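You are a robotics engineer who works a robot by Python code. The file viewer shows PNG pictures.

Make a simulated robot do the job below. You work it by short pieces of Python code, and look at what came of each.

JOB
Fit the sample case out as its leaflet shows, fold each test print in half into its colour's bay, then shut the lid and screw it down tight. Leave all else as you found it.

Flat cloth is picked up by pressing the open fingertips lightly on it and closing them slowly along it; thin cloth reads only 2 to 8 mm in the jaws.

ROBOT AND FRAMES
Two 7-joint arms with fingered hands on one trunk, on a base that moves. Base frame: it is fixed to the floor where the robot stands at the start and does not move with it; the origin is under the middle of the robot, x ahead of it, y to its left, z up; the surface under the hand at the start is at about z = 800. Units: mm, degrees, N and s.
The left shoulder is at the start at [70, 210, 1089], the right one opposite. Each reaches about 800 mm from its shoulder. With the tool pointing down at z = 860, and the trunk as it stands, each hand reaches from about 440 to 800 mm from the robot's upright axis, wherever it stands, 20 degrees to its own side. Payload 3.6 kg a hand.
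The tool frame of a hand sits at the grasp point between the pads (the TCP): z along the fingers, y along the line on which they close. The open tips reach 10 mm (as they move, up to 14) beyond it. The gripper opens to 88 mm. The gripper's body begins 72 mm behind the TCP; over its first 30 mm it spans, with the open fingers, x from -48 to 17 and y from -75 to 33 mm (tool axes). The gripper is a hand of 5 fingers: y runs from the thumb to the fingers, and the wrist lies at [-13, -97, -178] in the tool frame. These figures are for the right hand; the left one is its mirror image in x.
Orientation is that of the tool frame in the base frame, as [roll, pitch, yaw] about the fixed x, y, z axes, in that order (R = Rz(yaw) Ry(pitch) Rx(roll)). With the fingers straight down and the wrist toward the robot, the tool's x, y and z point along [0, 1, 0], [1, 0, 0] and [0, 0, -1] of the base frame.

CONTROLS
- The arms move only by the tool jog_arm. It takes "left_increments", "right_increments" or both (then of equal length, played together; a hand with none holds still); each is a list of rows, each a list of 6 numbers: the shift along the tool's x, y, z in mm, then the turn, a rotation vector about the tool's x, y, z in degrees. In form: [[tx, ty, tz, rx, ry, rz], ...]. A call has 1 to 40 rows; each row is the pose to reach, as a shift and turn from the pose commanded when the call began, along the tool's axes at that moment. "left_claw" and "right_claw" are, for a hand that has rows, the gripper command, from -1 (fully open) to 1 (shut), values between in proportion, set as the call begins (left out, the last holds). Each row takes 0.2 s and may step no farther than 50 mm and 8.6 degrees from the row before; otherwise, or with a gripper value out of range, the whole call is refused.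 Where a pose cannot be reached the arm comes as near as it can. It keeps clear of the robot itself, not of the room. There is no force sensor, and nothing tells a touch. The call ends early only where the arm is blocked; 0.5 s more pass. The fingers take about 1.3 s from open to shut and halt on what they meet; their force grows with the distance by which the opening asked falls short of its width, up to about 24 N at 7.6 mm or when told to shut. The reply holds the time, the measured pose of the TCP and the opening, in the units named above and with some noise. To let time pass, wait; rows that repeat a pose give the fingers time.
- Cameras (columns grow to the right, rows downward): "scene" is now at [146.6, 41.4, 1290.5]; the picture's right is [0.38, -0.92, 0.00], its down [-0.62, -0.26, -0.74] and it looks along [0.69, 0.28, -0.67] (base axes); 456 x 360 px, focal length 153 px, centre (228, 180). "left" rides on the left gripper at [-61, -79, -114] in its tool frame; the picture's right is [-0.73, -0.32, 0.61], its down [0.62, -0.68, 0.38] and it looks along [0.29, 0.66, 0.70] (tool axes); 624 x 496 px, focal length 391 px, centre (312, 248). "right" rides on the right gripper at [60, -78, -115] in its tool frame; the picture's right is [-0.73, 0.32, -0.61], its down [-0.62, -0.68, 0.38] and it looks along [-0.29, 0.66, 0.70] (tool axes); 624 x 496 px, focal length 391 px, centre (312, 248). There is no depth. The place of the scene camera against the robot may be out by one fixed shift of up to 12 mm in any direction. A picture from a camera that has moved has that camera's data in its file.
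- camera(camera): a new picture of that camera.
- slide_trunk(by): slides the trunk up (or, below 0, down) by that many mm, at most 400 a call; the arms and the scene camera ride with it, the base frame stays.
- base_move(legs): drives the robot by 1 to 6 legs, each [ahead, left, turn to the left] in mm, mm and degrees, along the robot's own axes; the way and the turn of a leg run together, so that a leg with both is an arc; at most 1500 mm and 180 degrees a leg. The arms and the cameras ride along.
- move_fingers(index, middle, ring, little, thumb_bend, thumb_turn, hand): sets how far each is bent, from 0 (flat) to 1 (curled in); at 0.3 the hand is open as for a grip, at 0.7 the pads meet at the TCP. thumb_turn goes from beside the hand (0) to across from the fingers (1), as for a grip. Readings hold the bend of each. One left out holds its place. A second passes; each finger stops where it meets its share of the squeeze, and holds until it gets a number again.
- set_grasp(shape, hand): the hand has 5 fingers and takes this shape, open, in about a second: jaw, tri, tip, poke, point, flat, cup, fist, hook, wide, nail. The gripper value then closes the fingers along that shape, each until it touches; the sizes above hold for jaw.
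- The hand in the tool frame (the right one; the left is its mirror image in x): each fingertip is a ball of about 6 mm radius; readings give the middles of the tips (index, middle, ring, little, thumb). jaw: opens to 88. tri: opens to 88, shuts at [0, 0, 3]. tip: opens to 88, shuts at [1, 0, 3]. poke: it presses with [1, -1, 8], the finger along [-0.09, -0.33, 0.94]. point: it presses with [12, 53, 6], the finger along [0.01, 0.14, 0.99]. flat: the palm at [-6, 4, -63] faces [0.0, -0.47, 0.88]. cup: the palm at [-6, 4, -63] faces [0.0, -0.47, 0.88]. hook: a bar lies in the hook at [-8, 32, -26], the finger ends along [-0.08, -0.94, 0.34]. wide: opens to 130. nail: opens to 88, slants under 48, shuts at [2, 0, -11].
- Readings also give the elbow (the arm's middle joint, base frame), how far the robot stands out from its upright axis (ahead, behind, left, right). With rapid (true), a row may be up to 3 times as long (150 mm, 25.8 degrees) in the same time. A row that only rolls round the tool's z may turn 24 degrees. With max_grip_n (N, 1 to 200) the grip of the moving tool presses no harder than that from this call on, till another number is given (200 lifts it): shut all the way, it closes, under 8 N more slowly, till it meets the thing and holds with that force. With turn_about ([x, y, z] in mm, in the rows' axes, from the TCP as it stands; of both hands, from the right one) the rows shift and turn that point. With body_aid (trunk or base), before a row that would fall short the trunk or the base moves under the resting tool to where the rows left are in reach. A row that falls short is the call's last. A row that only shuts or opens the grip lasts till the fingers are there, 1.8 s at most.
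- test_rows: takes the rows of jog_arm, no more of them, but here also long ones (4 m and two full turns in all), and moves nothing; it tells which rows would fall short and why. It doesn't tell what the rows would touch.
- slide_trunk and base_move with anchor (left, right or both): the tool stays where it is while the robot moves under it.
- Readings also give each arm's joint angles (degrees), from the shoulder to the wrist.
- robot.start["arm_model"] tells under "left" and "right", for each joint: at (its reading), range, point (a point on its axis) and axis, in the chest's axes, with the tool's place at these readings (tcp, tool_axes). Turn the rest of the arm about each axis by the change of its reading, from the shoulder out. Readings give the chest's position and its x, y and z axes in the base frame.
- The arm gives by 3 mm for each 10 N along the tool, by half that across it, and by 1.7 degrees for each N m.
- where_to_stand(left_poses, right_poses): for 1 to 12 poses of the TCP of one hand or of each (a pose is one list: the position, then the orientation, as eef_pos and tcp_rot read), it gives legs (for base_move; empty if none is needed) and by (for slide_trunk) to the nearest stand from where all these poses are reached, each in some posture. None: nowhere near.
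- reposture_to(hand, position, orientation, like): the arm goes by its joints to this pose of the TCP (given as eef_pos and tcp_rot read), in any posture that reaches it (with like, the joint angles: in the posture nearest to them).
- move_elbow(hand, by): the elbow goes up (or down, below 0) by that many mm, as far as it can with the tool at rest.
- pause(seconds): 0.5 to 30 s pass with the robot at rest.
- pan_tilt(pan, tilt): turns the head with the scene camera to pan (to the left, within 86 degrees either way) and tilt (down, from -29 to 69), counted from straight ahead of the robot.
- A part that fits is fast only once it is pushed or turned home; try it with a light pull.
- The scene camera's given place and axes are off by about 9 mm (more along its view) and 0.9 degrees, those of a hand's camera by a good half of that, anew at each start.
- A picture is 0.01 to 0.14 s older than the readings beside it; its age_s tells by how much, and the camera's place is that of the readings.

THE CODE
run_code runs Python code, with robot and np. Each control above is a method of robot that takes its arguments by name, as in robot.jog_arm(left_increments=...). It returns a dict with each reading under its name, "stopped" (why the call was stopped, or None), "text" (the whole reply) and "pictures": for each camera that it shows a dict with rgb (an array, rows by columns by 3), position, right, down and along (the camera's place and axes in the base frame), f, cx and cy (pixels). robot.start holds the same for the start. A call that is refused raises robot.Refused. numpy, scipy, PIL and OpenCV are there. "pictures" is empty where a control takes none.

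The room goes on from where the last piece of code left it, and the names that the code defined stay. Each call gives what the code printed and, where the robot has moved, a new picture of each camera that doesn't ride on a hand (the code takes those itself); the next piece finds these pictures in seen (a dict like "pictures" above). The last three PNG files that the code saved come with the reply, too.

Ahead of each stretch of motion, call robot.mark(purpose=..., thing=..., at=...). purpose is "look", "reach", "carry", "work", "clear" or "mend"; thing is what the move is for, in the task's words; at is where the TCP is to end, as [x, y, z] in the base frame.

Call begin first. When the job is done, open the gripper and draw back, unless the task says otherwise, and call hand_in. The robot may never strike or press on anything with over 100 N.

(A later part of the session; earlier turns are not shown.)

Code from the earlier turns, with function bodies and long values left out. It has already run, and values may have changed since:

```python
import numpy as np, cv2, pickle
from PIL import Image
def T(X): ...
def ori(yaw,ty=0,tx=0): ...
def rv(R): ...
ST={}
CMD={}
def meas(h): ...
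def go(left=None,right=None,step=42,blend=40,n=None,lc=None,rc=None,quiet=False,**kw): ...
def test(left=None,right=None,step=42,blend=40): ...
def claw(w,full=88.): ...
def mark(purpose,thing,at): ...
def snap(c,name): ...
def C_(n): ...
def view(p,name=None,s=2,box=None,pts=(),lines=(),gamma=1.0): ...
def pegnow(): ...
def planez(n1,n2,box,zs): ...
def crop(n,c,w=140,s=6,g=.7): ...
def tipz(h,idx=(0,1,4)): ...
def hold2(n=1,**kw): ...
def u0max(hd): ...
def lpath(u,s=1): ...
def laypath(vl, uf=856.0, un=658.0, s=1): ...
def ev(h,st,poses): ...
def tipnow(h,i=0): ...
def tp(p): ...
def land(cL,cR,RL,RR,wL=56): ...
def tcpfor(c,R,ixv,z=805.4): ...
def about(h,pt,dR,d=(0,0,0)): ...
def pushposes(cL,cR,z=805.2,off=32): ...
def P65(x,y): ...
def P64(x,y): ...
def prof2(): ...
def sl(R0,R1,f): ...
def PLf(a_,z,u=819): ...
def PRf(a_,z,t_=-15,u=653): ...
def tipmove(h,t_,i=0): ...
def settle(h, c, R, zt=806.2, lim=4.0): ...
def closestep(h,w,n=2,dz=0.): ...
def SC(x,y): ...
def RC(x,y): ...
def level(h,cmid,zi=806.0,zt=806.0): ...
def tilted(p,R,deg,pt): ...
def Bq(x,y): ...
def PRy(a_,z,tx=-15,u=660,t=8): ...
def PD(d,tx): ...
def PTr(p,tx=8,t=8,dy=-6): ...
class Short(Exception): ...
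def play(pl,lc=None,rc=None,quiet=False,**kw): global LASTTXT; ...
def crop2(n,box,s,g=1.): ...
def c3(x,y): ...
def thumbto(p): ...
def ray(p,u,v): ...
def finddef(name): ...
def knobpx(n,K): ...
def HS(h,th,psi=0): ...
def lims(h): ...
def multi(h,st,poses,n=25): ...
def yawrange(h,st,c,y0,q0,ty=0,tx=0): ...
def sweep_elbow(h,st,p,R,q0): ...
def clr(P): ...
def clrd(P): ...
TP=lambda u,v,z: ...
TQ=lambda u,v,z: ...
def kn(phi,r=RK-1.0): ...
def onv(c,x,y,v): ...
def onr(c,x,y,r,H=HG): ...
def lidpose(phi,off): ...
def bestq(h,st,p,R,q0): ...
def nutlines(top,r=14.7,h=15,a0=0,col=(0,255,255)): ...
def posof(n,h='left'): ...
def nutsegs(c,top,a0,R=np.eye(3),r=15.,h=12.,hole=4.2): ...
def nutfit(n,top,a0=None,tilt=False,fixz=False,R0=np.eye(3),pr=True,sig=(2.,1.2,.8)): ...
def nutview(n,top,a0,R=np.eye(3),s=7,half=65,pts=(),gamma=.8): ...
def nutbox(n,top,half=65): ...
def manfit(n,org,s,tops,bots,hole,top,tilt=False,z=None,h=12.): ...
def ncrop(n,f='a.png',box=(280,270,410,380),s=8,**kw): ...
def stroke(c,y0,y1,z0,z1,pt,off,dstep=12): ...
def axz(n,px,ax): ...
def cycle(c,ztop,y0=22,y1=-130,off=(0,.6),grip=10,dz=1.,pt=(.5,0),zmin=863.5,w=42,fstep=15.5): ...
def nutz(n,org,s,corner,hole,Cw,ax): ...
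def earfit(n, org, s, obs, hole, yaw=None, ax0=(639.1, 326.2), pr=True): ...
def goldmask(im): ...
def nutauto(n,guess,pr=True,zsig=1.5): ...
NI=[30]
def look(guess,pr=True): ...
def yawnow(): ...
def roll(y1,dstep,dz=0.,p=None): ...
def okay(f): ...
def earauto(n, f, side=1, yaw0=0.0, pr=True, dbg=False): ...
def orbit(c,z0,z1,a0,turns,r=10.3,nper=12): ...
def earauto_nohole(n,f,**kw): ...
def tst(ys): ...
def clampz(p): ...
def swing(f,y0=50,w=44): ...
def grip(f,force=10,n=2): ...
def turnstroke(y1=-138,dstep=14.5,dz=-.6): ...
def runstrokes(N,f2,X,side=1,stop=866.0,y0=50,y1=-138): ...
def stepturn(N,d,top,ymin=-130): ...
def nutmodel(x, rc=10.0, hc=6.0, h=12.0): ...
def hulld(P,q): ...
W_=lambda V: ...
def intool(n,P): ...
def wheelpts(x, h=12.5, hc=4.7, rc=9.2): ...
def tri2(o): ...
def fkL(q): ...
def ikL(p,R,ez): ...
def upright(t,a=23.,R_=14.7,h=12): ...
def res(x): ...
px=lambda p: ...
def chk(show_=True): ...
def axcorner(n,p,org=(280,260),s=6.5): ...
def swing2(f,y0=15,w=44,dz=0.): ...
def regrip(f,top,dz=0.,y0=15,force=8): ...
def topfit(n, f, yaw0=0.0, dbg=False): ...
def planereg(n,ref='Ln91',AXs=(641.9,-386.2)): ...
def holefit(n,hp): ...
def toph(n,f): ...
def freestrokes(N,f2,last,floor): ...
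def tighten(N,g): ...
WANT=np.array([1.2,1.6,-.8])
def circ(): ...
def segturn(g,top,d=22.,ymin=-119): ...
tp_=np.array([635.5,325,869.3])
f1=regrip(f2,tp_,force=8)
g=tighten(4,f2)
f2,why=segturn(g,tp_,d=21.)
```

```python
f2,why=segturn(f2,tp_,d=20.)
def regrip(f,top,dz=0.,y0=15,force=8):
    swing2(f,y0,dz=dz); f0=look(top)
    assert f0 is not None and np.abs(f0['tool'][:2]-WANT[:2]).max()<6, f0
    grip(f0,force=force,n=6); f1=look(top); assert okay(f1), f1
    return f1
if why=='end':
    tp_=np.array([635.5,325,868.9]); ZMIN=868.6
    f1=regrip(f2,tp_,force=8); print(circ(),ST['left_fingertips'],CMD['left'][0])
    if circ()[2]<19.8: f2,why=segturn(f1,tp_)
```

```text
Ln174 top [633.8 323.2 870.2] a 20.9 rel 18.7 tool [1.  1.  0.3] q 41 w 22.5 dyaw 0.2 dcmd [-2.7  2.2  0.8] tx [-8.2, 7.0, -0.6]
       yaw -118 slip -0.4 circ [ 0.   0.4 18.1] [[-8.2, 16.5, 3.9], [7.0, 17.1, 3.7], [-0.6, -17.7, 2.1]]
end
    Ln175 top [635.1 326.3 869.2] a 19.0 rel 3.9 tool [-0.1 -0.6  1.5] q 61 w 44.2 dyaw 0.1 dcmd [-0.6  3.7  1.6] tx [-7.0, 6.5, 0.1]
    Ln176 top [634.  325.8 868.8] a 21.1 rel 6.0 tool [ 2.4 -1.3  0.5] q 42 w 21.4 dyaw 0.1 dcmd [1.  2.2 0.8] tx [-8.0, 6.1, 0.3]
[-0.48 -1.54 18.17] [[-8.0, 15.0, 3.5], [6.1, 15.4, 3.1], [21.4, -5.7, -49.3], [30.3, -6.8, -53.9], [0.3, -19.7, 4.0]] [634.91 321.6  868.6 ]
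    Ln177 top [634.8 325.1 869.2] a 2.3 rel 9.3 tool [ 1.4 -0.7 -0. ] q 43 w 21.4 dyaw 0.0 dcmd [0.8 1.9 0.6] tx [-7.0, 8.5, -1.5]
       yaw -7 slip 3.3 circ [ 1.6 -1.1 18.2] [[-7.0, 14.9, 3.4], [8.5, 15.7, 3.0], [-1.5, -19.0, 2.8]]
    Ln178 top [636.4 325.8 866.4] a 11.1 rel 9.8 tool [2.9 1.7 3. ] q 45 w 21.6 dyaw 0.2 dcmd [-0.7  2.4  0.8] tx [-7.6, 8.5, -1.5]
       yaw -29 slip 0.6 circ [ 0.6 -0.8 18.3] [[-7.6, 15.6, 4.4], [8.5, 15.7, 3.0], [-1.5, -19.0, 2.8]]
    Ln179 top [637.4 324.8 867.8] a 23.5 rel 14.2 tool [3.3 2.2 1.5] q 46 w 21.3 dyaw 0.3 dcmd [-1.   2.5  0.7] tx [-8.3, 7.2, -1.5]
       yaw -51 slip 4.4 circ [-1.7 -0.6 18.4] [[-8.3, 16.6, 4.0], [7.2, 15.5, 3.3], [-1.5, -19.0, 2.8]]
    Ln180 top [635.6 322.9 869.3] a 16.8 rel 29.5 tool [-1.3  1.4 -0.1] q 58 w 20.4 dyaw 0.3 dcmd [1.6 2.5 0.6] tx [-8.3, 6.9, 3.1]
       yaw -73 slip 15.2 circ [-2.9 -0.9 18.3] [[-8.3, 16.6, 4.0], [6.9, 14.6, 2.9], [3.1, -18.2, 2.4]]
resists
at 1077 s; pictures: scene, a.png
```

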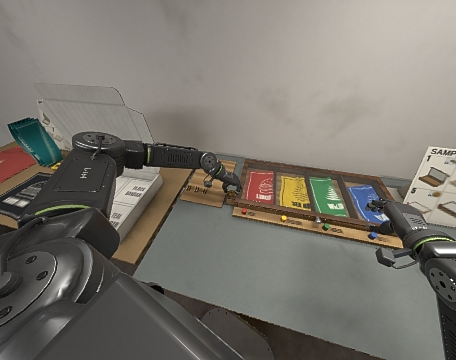

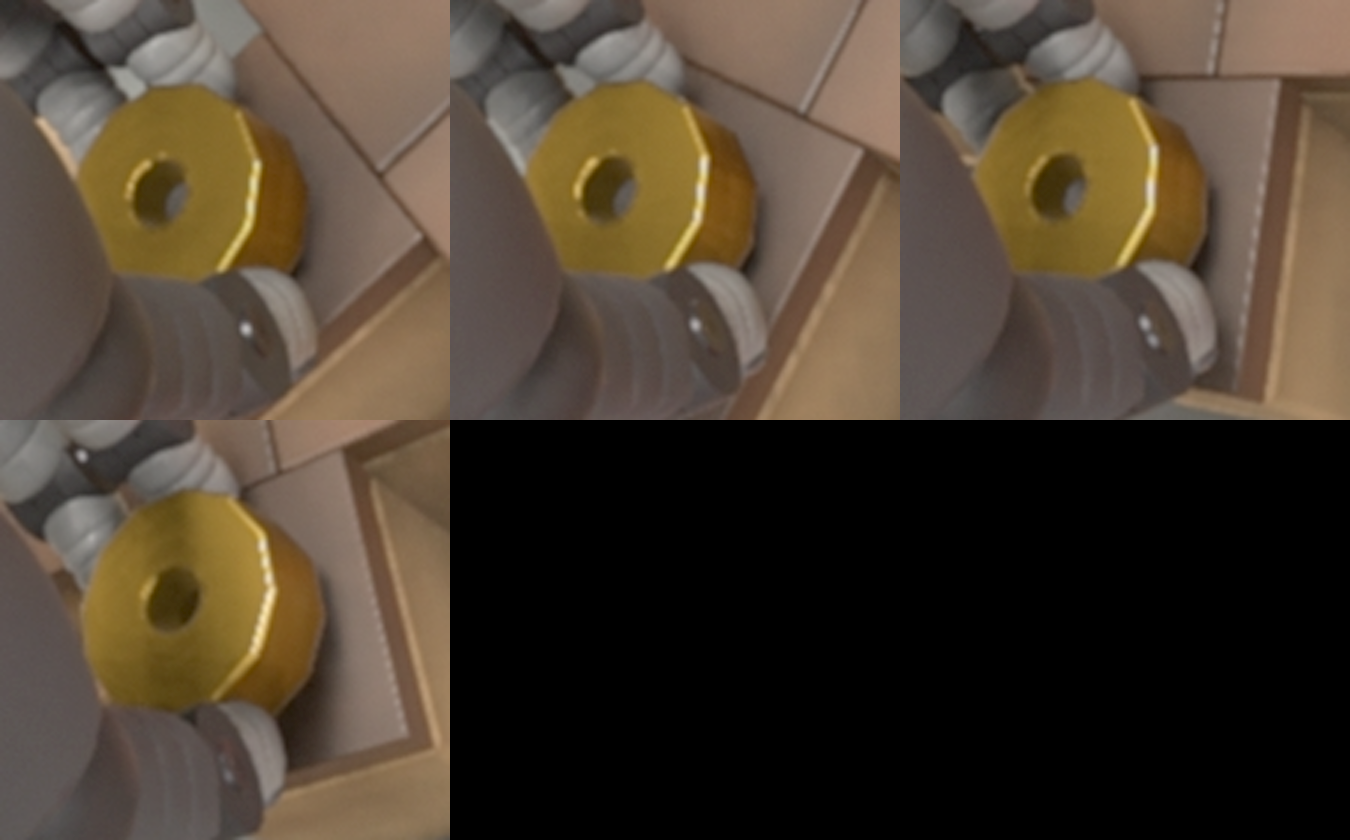

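```python
p,R=CMD['left']; p=p+R@np.r_[(f2['tool']-WANT)[:2]*.4,0]
play({'left':[(p,R)]*2},lc=1,max_grip_n=15,quiet=True); g=look(tp_); print(circ(),ST['left_fingertips'])
if okay(g) and circ()[2]<19.8: g=tighten(5,g); print(circ())
```

```text
Ln181 top [635.6 322.8 869.1] a 14.6 rel 27.3 tool [-1.4  1.6 -0.1] q 59 w 19.6 dyaw 0.3 dcmd [2.8 2.9 0.4] tx [-8.3, 6.4, 2.0]
[-3.35 -0.51 17.81] [[-8.3, 16.6, 4.0], [6.4, 14.4, 2.9], [20.4, -3.6, -54.4], [30.5, -5.0, -58.9], [2.0, -17.5, 2.3]]
    Ln182 top [635.5 323.7 867.8] a 16.0 rel 5.8 tool [-0.5  1.9  1.3] q 56 w 19.7 dyaw 0.2 dcmd [2.2 3.9 0.5] tx [-6.8, 8.2, -0.3]
       yaw -80 turned -1.4 [[-6.8, 15.8, 3.8], [8.2, 14.6, 2.0], [-0.3, -17.9, 1.5]]
    Ln183 top [636.  322.5 866.9] a 13.3 rel 9.9 tool [-1.4  2.8  2.5] q 45 w 19.7 dyaw 0.5 dcmd [4.  3.7 0.8] tx [-6.8, 7.7, -2.1]
       yaw -87 turned 2.7 [[-6.8, 15.8, 3.8], [7.7, 13.6, 1.7], [-2.1, -18.1, 2.5]]
    Ln184 top [635.  323.2 868.5] a 8.1 rel 11.7 tool [-1.   1.   1.2] q 44 w 18.6 dyaw 0.4 dcmd [3.  2.6 1.1] tx [-9.2, 9.0, -1.7]
       yaw -94 turned 5.2 [[-9.2, 16.3, 4.4], [9.0, 14.6, 3.2], [-1.7, -18.6, 2.6]]
    Ln185 top [635.4 322.3 867.2] a 10.4 rel 20.5 tool [-0.5  2.   2.5] q 37 w 18.7 dyaw 0.9 dcmd [3.5 2.5 1.1] tx [-9.2, 9.0, -1.7]
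       yaw -101 turned -2.3 [[-9.2, 16.3, 4.4], [9.0, 14.6, 3.2], [-1.7, -18.7, 2.4]]
    Ln186 top [634.9 323.8 868.5] a 6.6 rel 24.5 tool [3.  0.2 1.3] q 35 w 18.4 dyaw 0.1 dcmd [-0.2  3.3  1.2] tx [-8.2, 6.8, 0.5]
       yaw -108 turned 3.9 [[-8.2, 13.6, 2.2], [6.8, 16.2, 3.2], [0.5, -17.8, 1.6]]
[ 1.97 -0.49 17.37]
at 1084 s; pictures: scene, a.png
```

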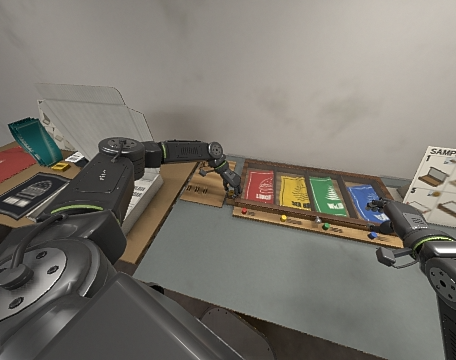

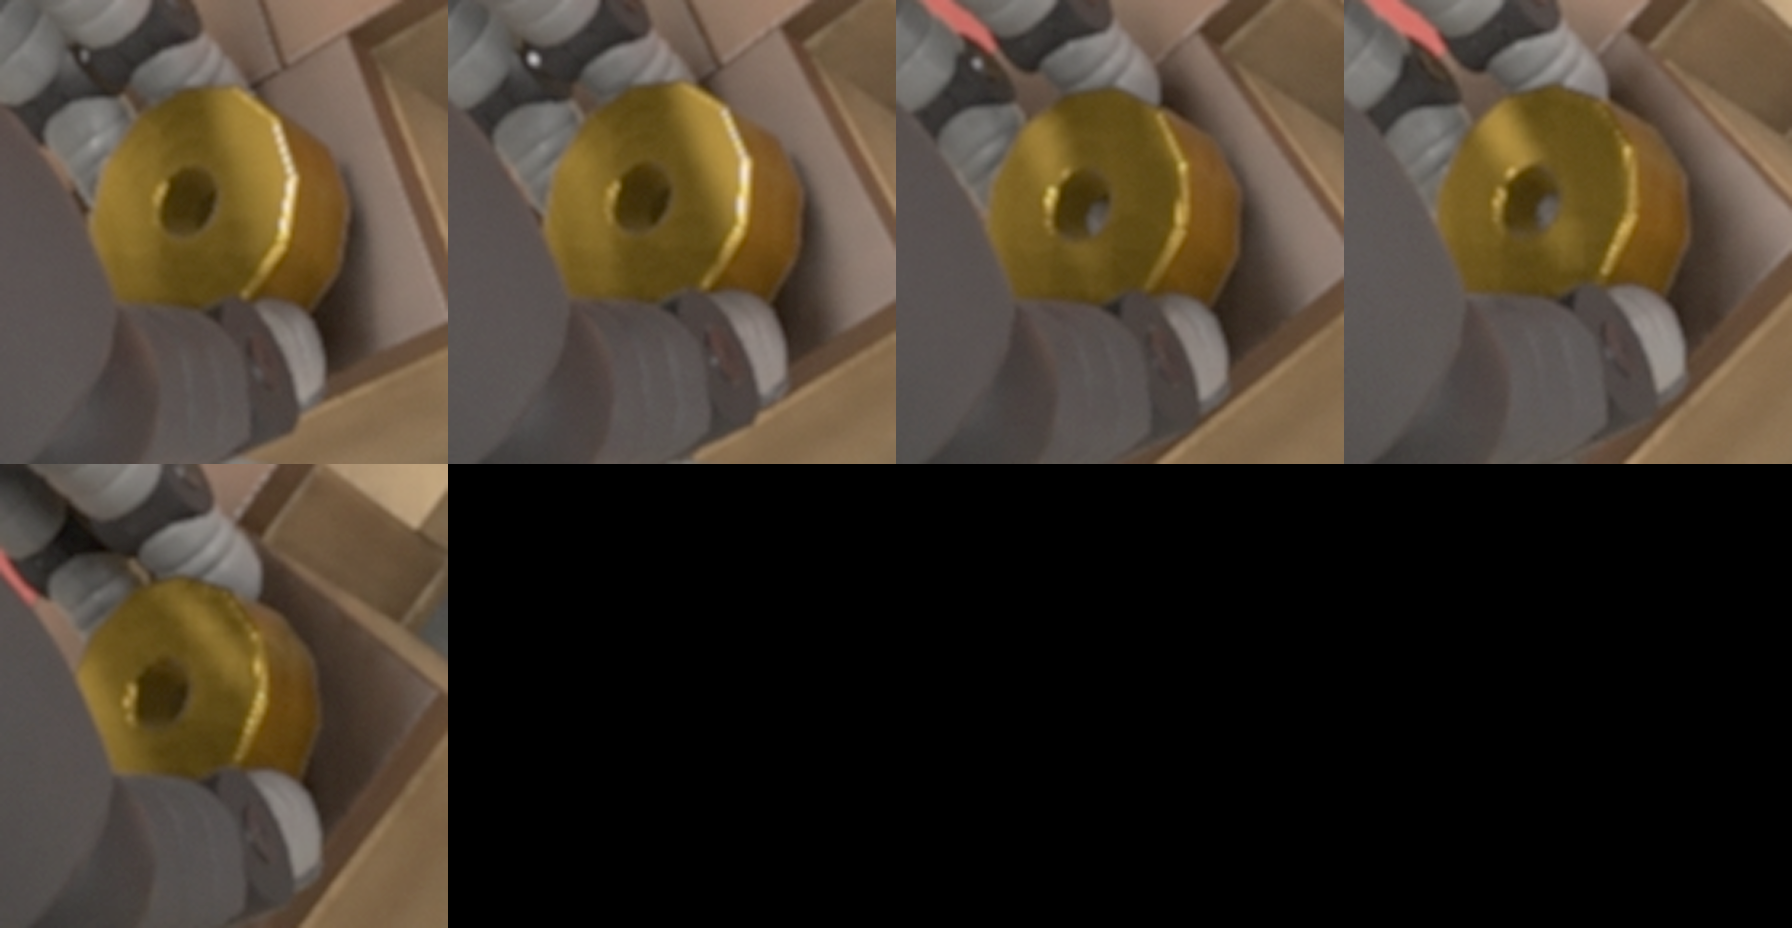

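```python
ims=[]
p,R=CMD['left']; play({'left':[(p,R)]},lc=1,max_grip_n=23,quiet=True); g=look(tp_); print(circ(),ST['left_fingertips'])
for k in range(3):
    if not okay(g) and ST['left_width']<15: break
    p,R=CMD['left']
    play({'left':[(p,ori(yawnow()-3.5)),(p,ori(yawnow()-7))]},quiet=True); g0=g; g=look(tp_)
    dy=rv(meas('left')[1]@CMD['left'][1].T)[2]
    ims.append(np.array(ncrop('Ln%d'%NI[0],f=None,box=(275,255,415,400),s=4)))
    print('       yaw %.0f turned %.1f'%(yawnow(),(g0['a']-g['a']+10)%30-10),[ST['left_fingertips'][i] for i in (0,1,4)])
    if dy>1.5 or abs(ST['left_fingertips'][4][0])>9 or abs(g['tool'][0]-1)>5 or ST['left_fingertips'][0][0]<-11.5: break
Image.fromarray(np.hstack(ims)).save('a.png')
```

```text
Ln187 top [634.9 324.  868.6] a 6.5 rel 24.4 tool [3.  0.1 1.1] q 33 w 18.4 dyaw 0.1 dcmd [-0.3  3.4  1.1] tx [-7.5, 6.8, 0.1]
[ 2.95 -0.55 17.19] [[-7.5, 13.1, 3.0], [6.8, 16.2, 3.2], [20.4, -3.6, -54.4], [30.5, -5.0, -58.9], [0.1, -17.5, 2.3]]
    Ln188 top [634.7 323.7 868.2] a 5.1 rel 29.6 tool [ 3.6 -0.3  0.7] q 31 w 16.8 dyaw 0.5 dcmd [-1.1  3.3  0.3] tx [-8.0, 7.4, -2.4]
       yaw -115 turned 1.4 [[-8.0, 13.8, 3.1], [7.4, 14.9, 3.8], [-2.4, -17.9, 1.6]]
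    Ln189 top [634.6 322.7 869.7] a 6.0 rel 7.1 tool [ 2.  -0.9 -0.8] q 32 w 16.9 dyaw 0.9 dcmd [0.  1.3 0.3] tx [-9.1, 7.0, -4.6]
       yaw -122 turned -1.0 [[-9.1, 13.8, 2.9], [7.0, 14.0, 3.3], [-4.6, -18.2, 2.2]]
    Ln190 top [634.1 323.7 869. ] a 1.5 rel 9.8 tool [ 4.2 -0.1  1.2] q 27 w 18.5 dyaw 0.7 dcmd [-1.6  4.6  1.6] tx [-7.5, 7.9, -2.7]
       yaw -129 turned 4.5 [[-7.5, 13.5, 3.2], [7.9, 15.9, 2.3], [-2.7, -16.7, 2.4]]
at 1087 s; pictures: scene, a.png
```

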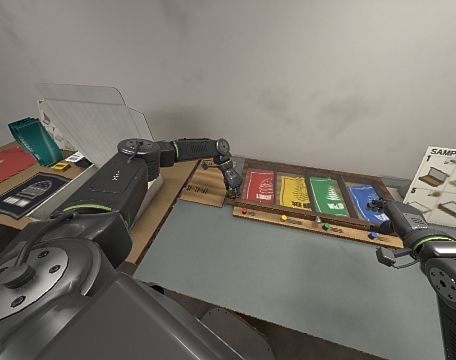

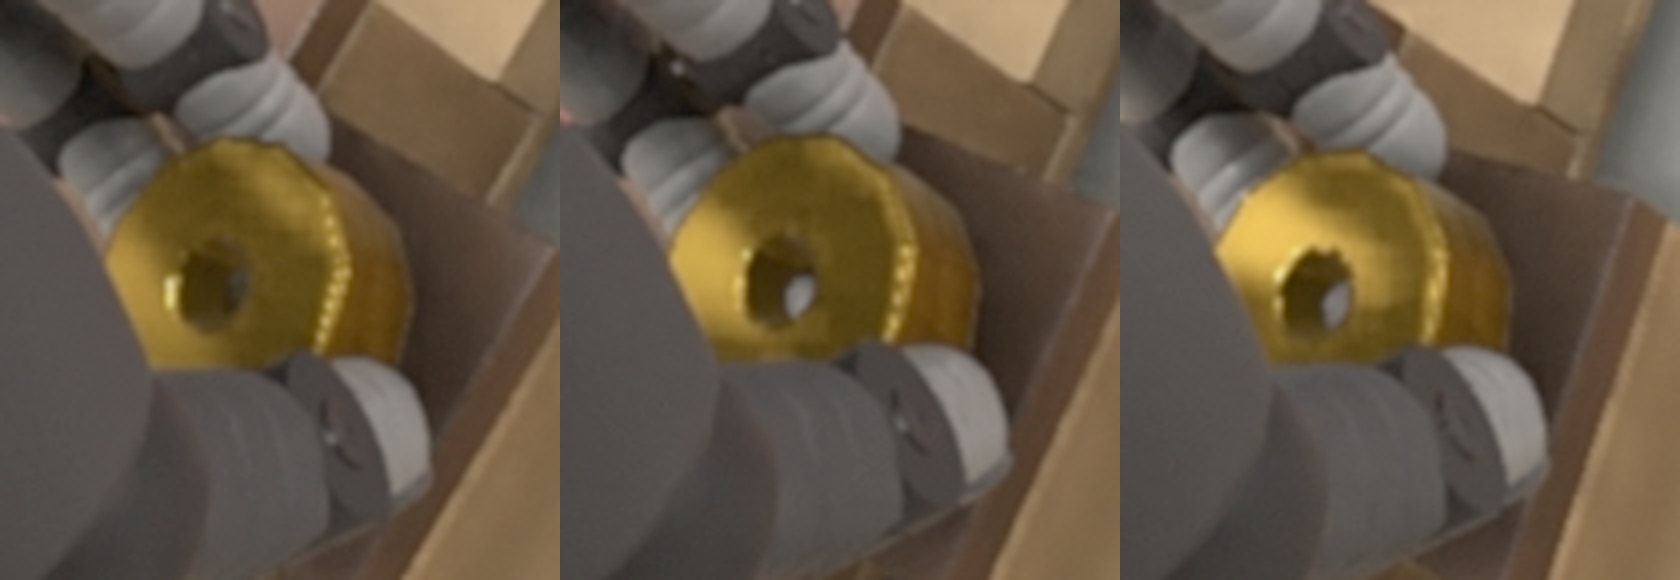

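```python
p,R=CMD['left']; mark('clear','first brass nut',p+[0,0,15])
play({'left':[(p,R),(p,R),(p+[0,0,5],R),(p+[0,0,15],R)]},lc=claw(52),quiet=True)
g=look(tp_)
view(C_(g['n']),'a.png',s=8,box=(305,275,445,425),gamma=.5)
view(C_(g['n']),'b.png',s=1.6,gamma=.8)
```

```text
Ln191 top [636.1 323.8 869.6] a 5.4 rel 14.5 tool [ 3.6 -2.2 16.4] q 50 w 51.7 dyaw -0.1 dcmd [-0.5  2.9  2.4] tx [-7.0, 7.8, 0.3]
at 1090 s; pictures: scene, a.png, b.png
```

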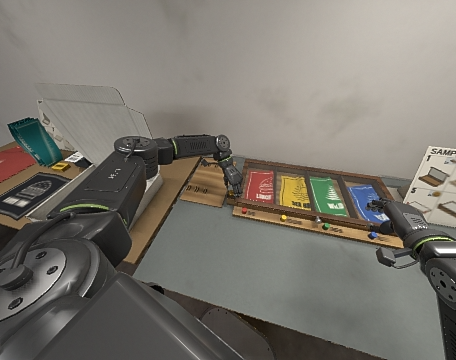

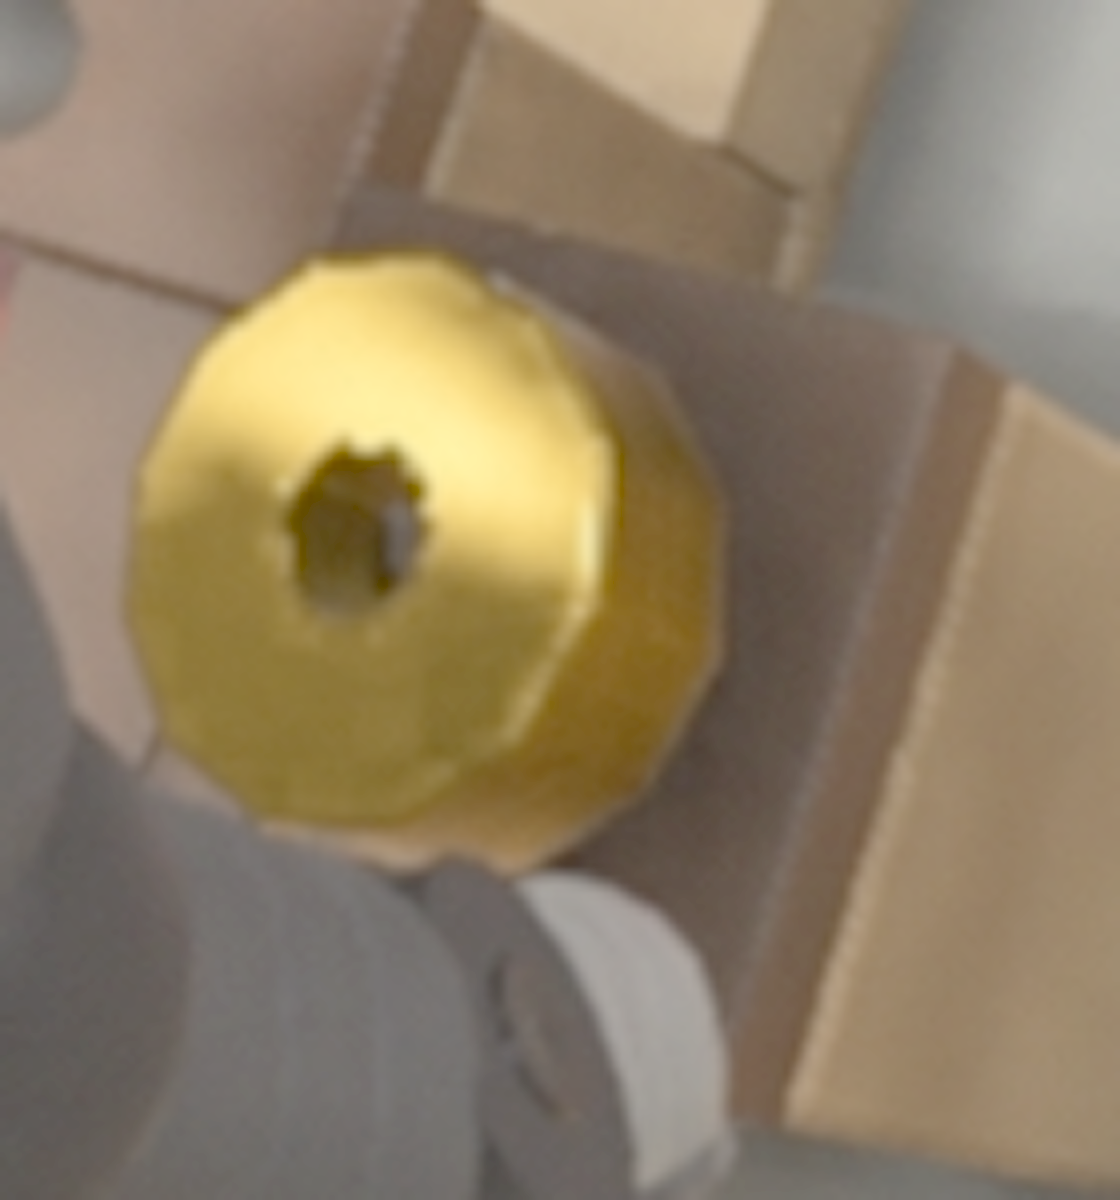

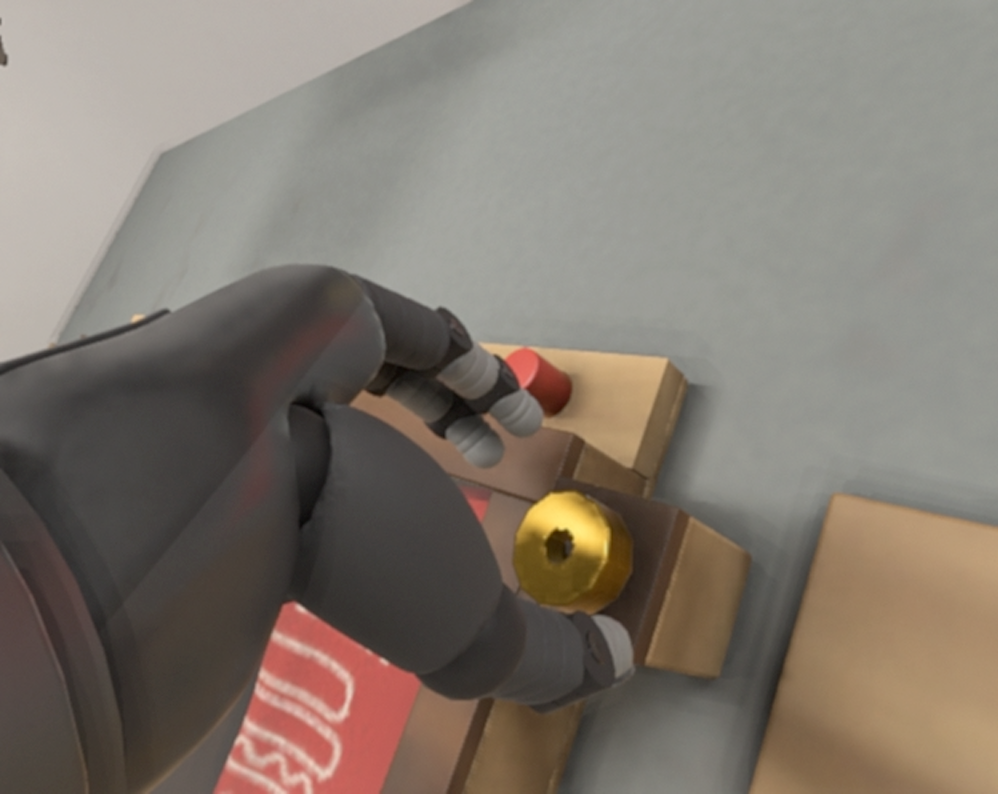

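```python
x=earfit('Ln191',np.array([305,275]),8,[((-20,-20,853),(357,185)),((-20,20,853),(962,343)),((20,20,853),(722,1115))],(355,532),ax0=(636,324))
p,R=CMD['left']
for tgt,Rt in ((np.array([500,300,1010.]),ori(-45)),(np.array([480,270,1020.]),ori(-30))):
    W=[(p+[0,0,40],ori(-120)),(tgt,Rt)]; test(left=W)
print(ST['left_joint angles'],T(ST['left_elbow']))
c=C_('Sq3'); snap('scene','Sf0'); c=C_('Sf0'); view(c,'a.png',s=2.6,gamma=.85)
```

```text
Ln191 axis [636.4 324.2] dz 0.1 yaw 0.9 top 869.44 rms 0.31
every row is in reach
left fingertips at the last pose, as now bent (base frame): [[272.0, 518.0, 1007.0], [276.0, 533.0, 1006.0], [241.0, 553.0, 1056.0], [242.0, 563.0, 1062.0], [211.0, 537.0, 1008.0]]
left hand would fall short: row 14, 15 (row 14: joint 4 at its end (1 is at the shoulder); short by 8.0 mm and 3.0 degrees; the last pose is in reach with the trunk moved by -100.0 mm; with body_aid the robot looks for a place from which the rows are in reach)
left fingertips at the last pose, as now bent (base frame): [[275.0, 490.0, 1017.0], [275.0, 505.0, 1016.0], [235.0, 516.0, 1066.0], [234.0, 525.0, 1072.0], [210.0, 493.0, 1018.0]]
[79.5, 46.5, -98.4, 66.3, 128.3, -76.9, -103.0] [ 459.24  537.97 1153.3 ]
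at 1090 s; pictures: scene, a.png
```

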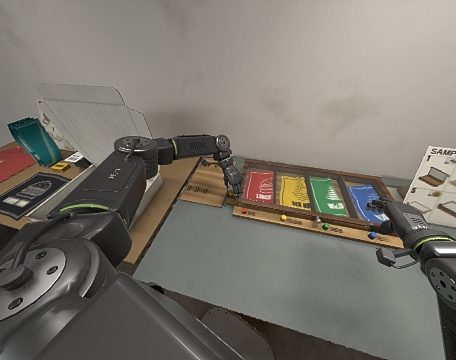

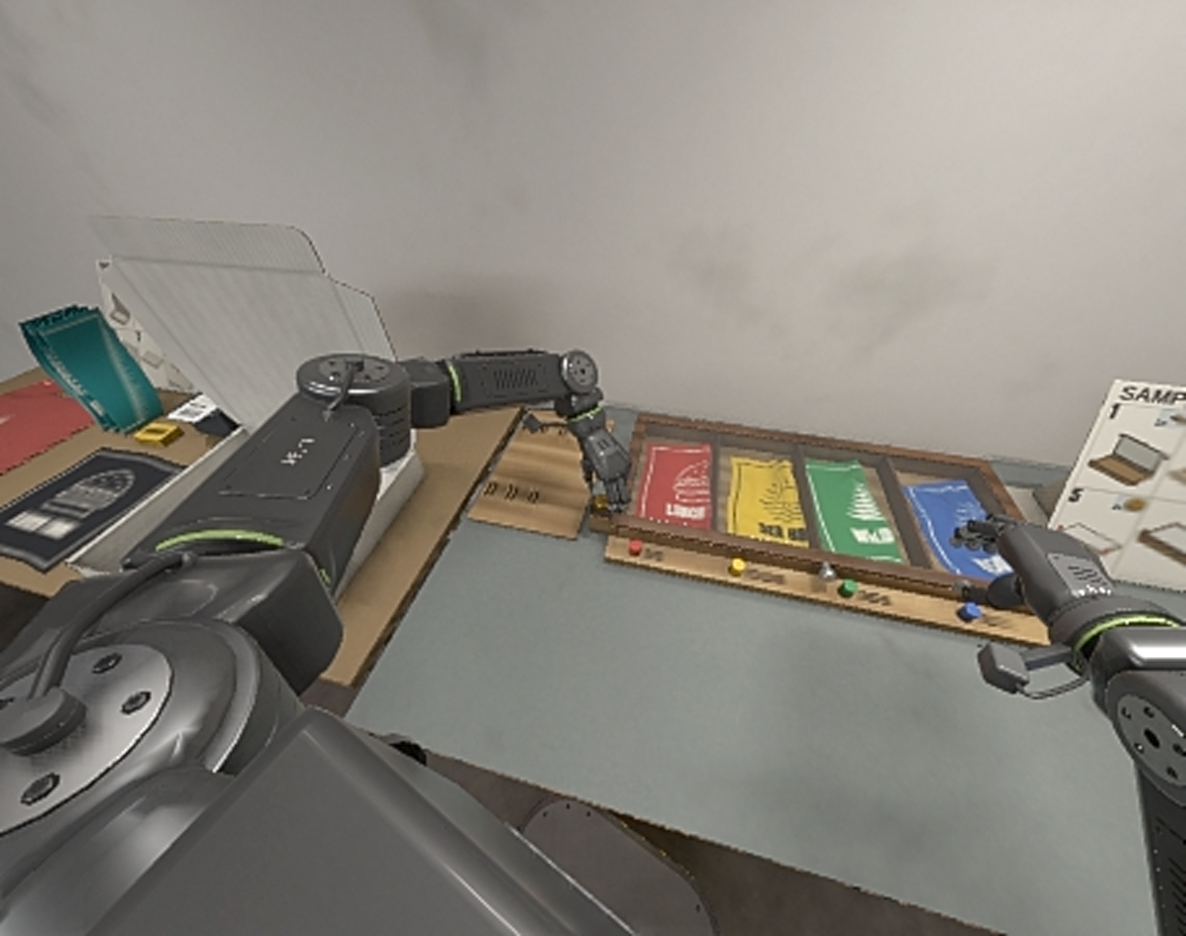

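```python
p,R=CMD['left']; tgt=np.array([525,215,995.]); W=[(p+[-3,-5,45],ori(-122)),(tgt,ori(-70))]
r=test(left=W); q0=np.array(ST['left_joint angles']); q,_=ikL(tgt,ori(-70),1220); print(q,fkL(q)[2])
assert 'every row' in r['text']
mark('clear','sample case',tgt)
go(left=W,step=35,blend=25,lc=-1,quiet=True); print(T(ST['left_elbow']),ST['left_width'],ST['right_width'])
snap('scene','Sf1'); view(C_('Sf1'),'a.png',s=2.6,gamma=.85)
snap('left','Lf1'); view(C_('Lf1'),'b.png',s=1.7,gamma=.8)
snap('right','Rf1'); view(C_('Rf1'),'c.png',s=1.7,gamma=.8)
```

```text
every row is in reach
left fingertips at the last pose, as now bent (base frame): [[333.0, 450.0, 993.0], [342.0, 462.0, 992.0], [319.0, 495.0, 1041.0], [324.0, 504.0, 1047.0], [285.0, 494.0, 993.0]]
[  99.   58. -106.  124.   80.  -45.   16.] [ 431.33  588.23 1220.27]
[ 428.32  590.67 1236.5 ] 82.1 31.9
at 1095 s; pictures: scene, a.png, b.png, c.png
```

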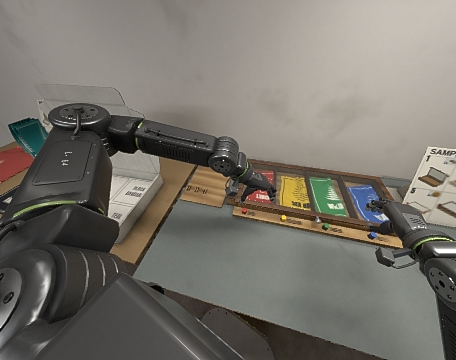

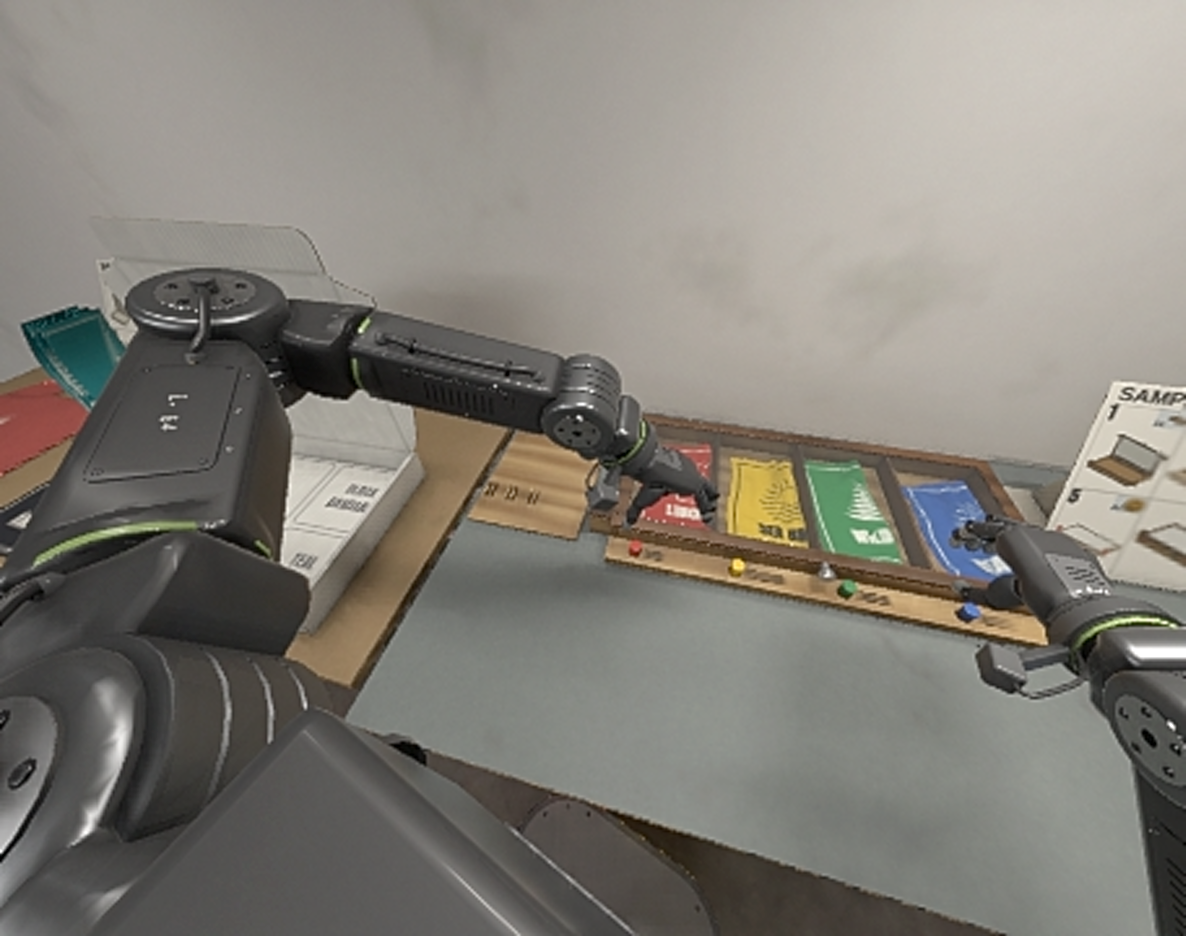

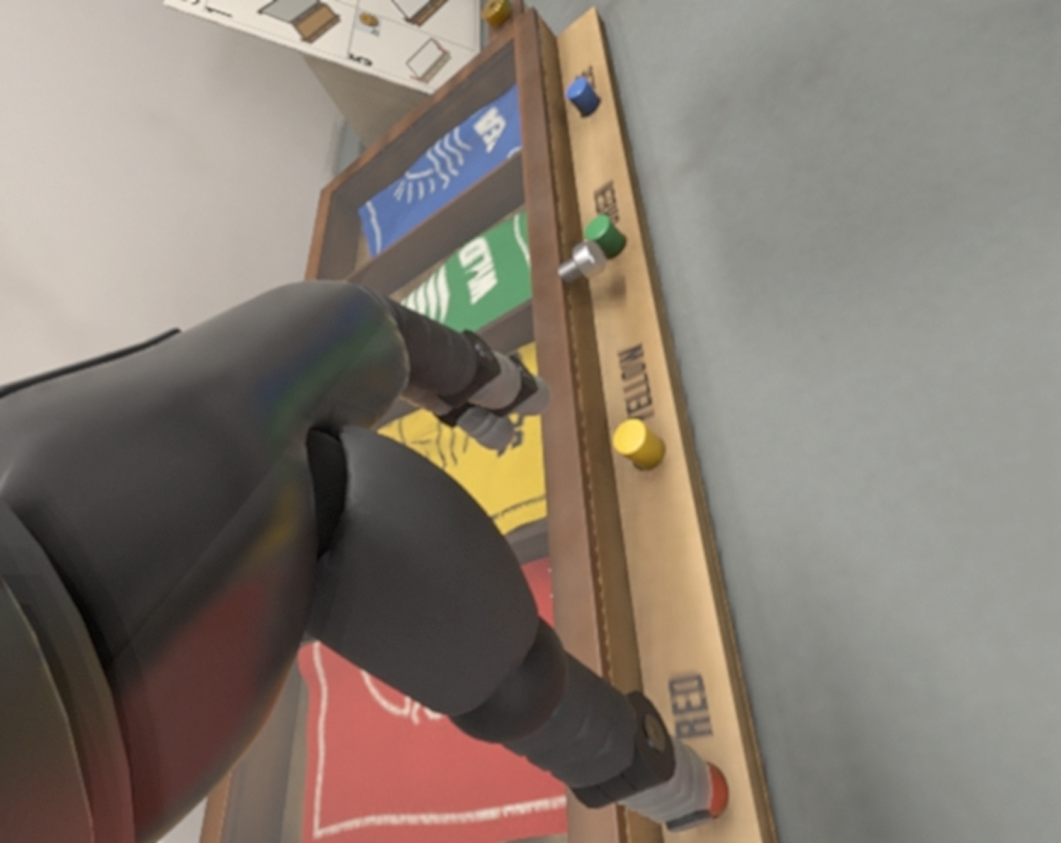

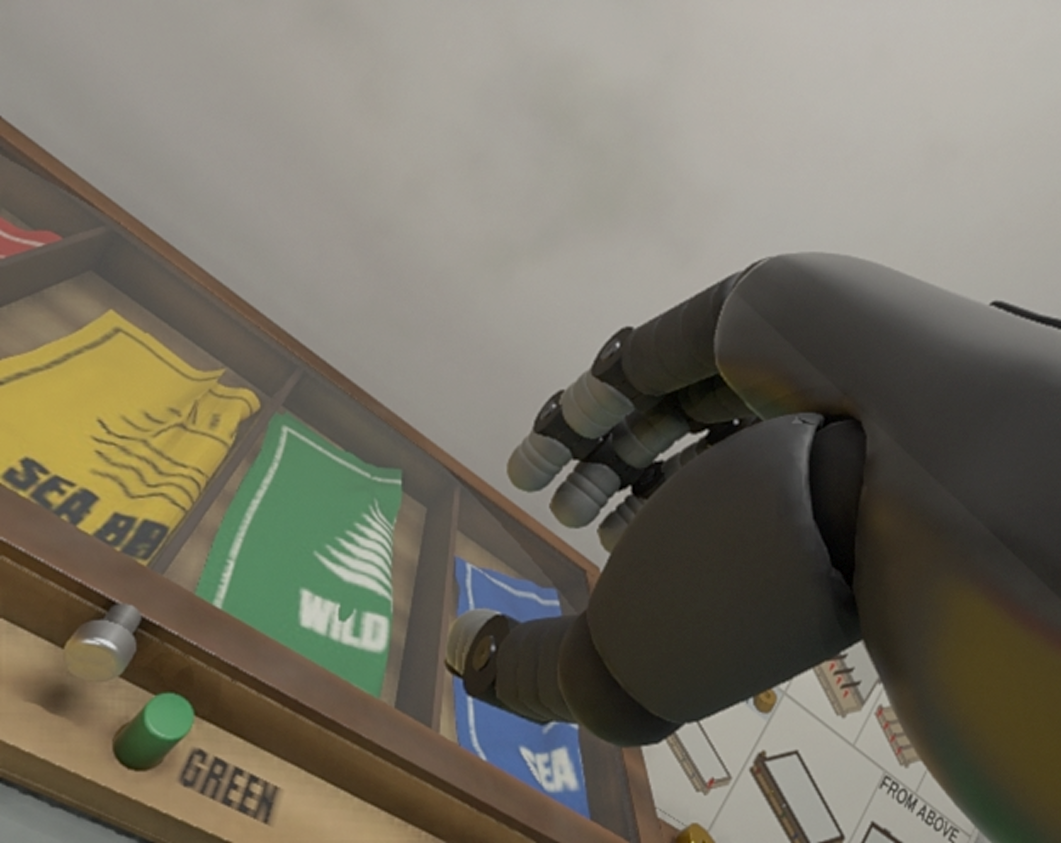

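```python
p,R=CMD['right']; mark('clear','sample case',p)
play({'right':[(p,R)]},rc=-1,quiet=True); print(ST['left_width'],ST['right_width'],meas('left')[0],meas('right')[0])
```

```text
82.1 82.9 [521.1 216.4 995.3] [ 504.05  -78.72 1034.2 ]
at 1100 s; pictures: scene
```

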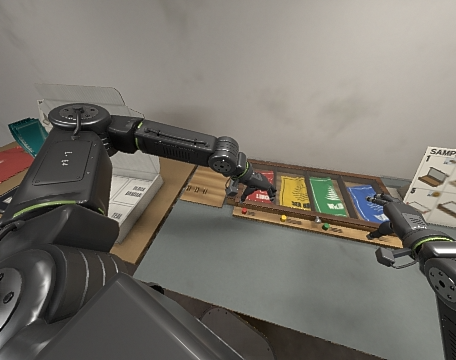

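Request:
hand_in()

```text
Handed in.
```

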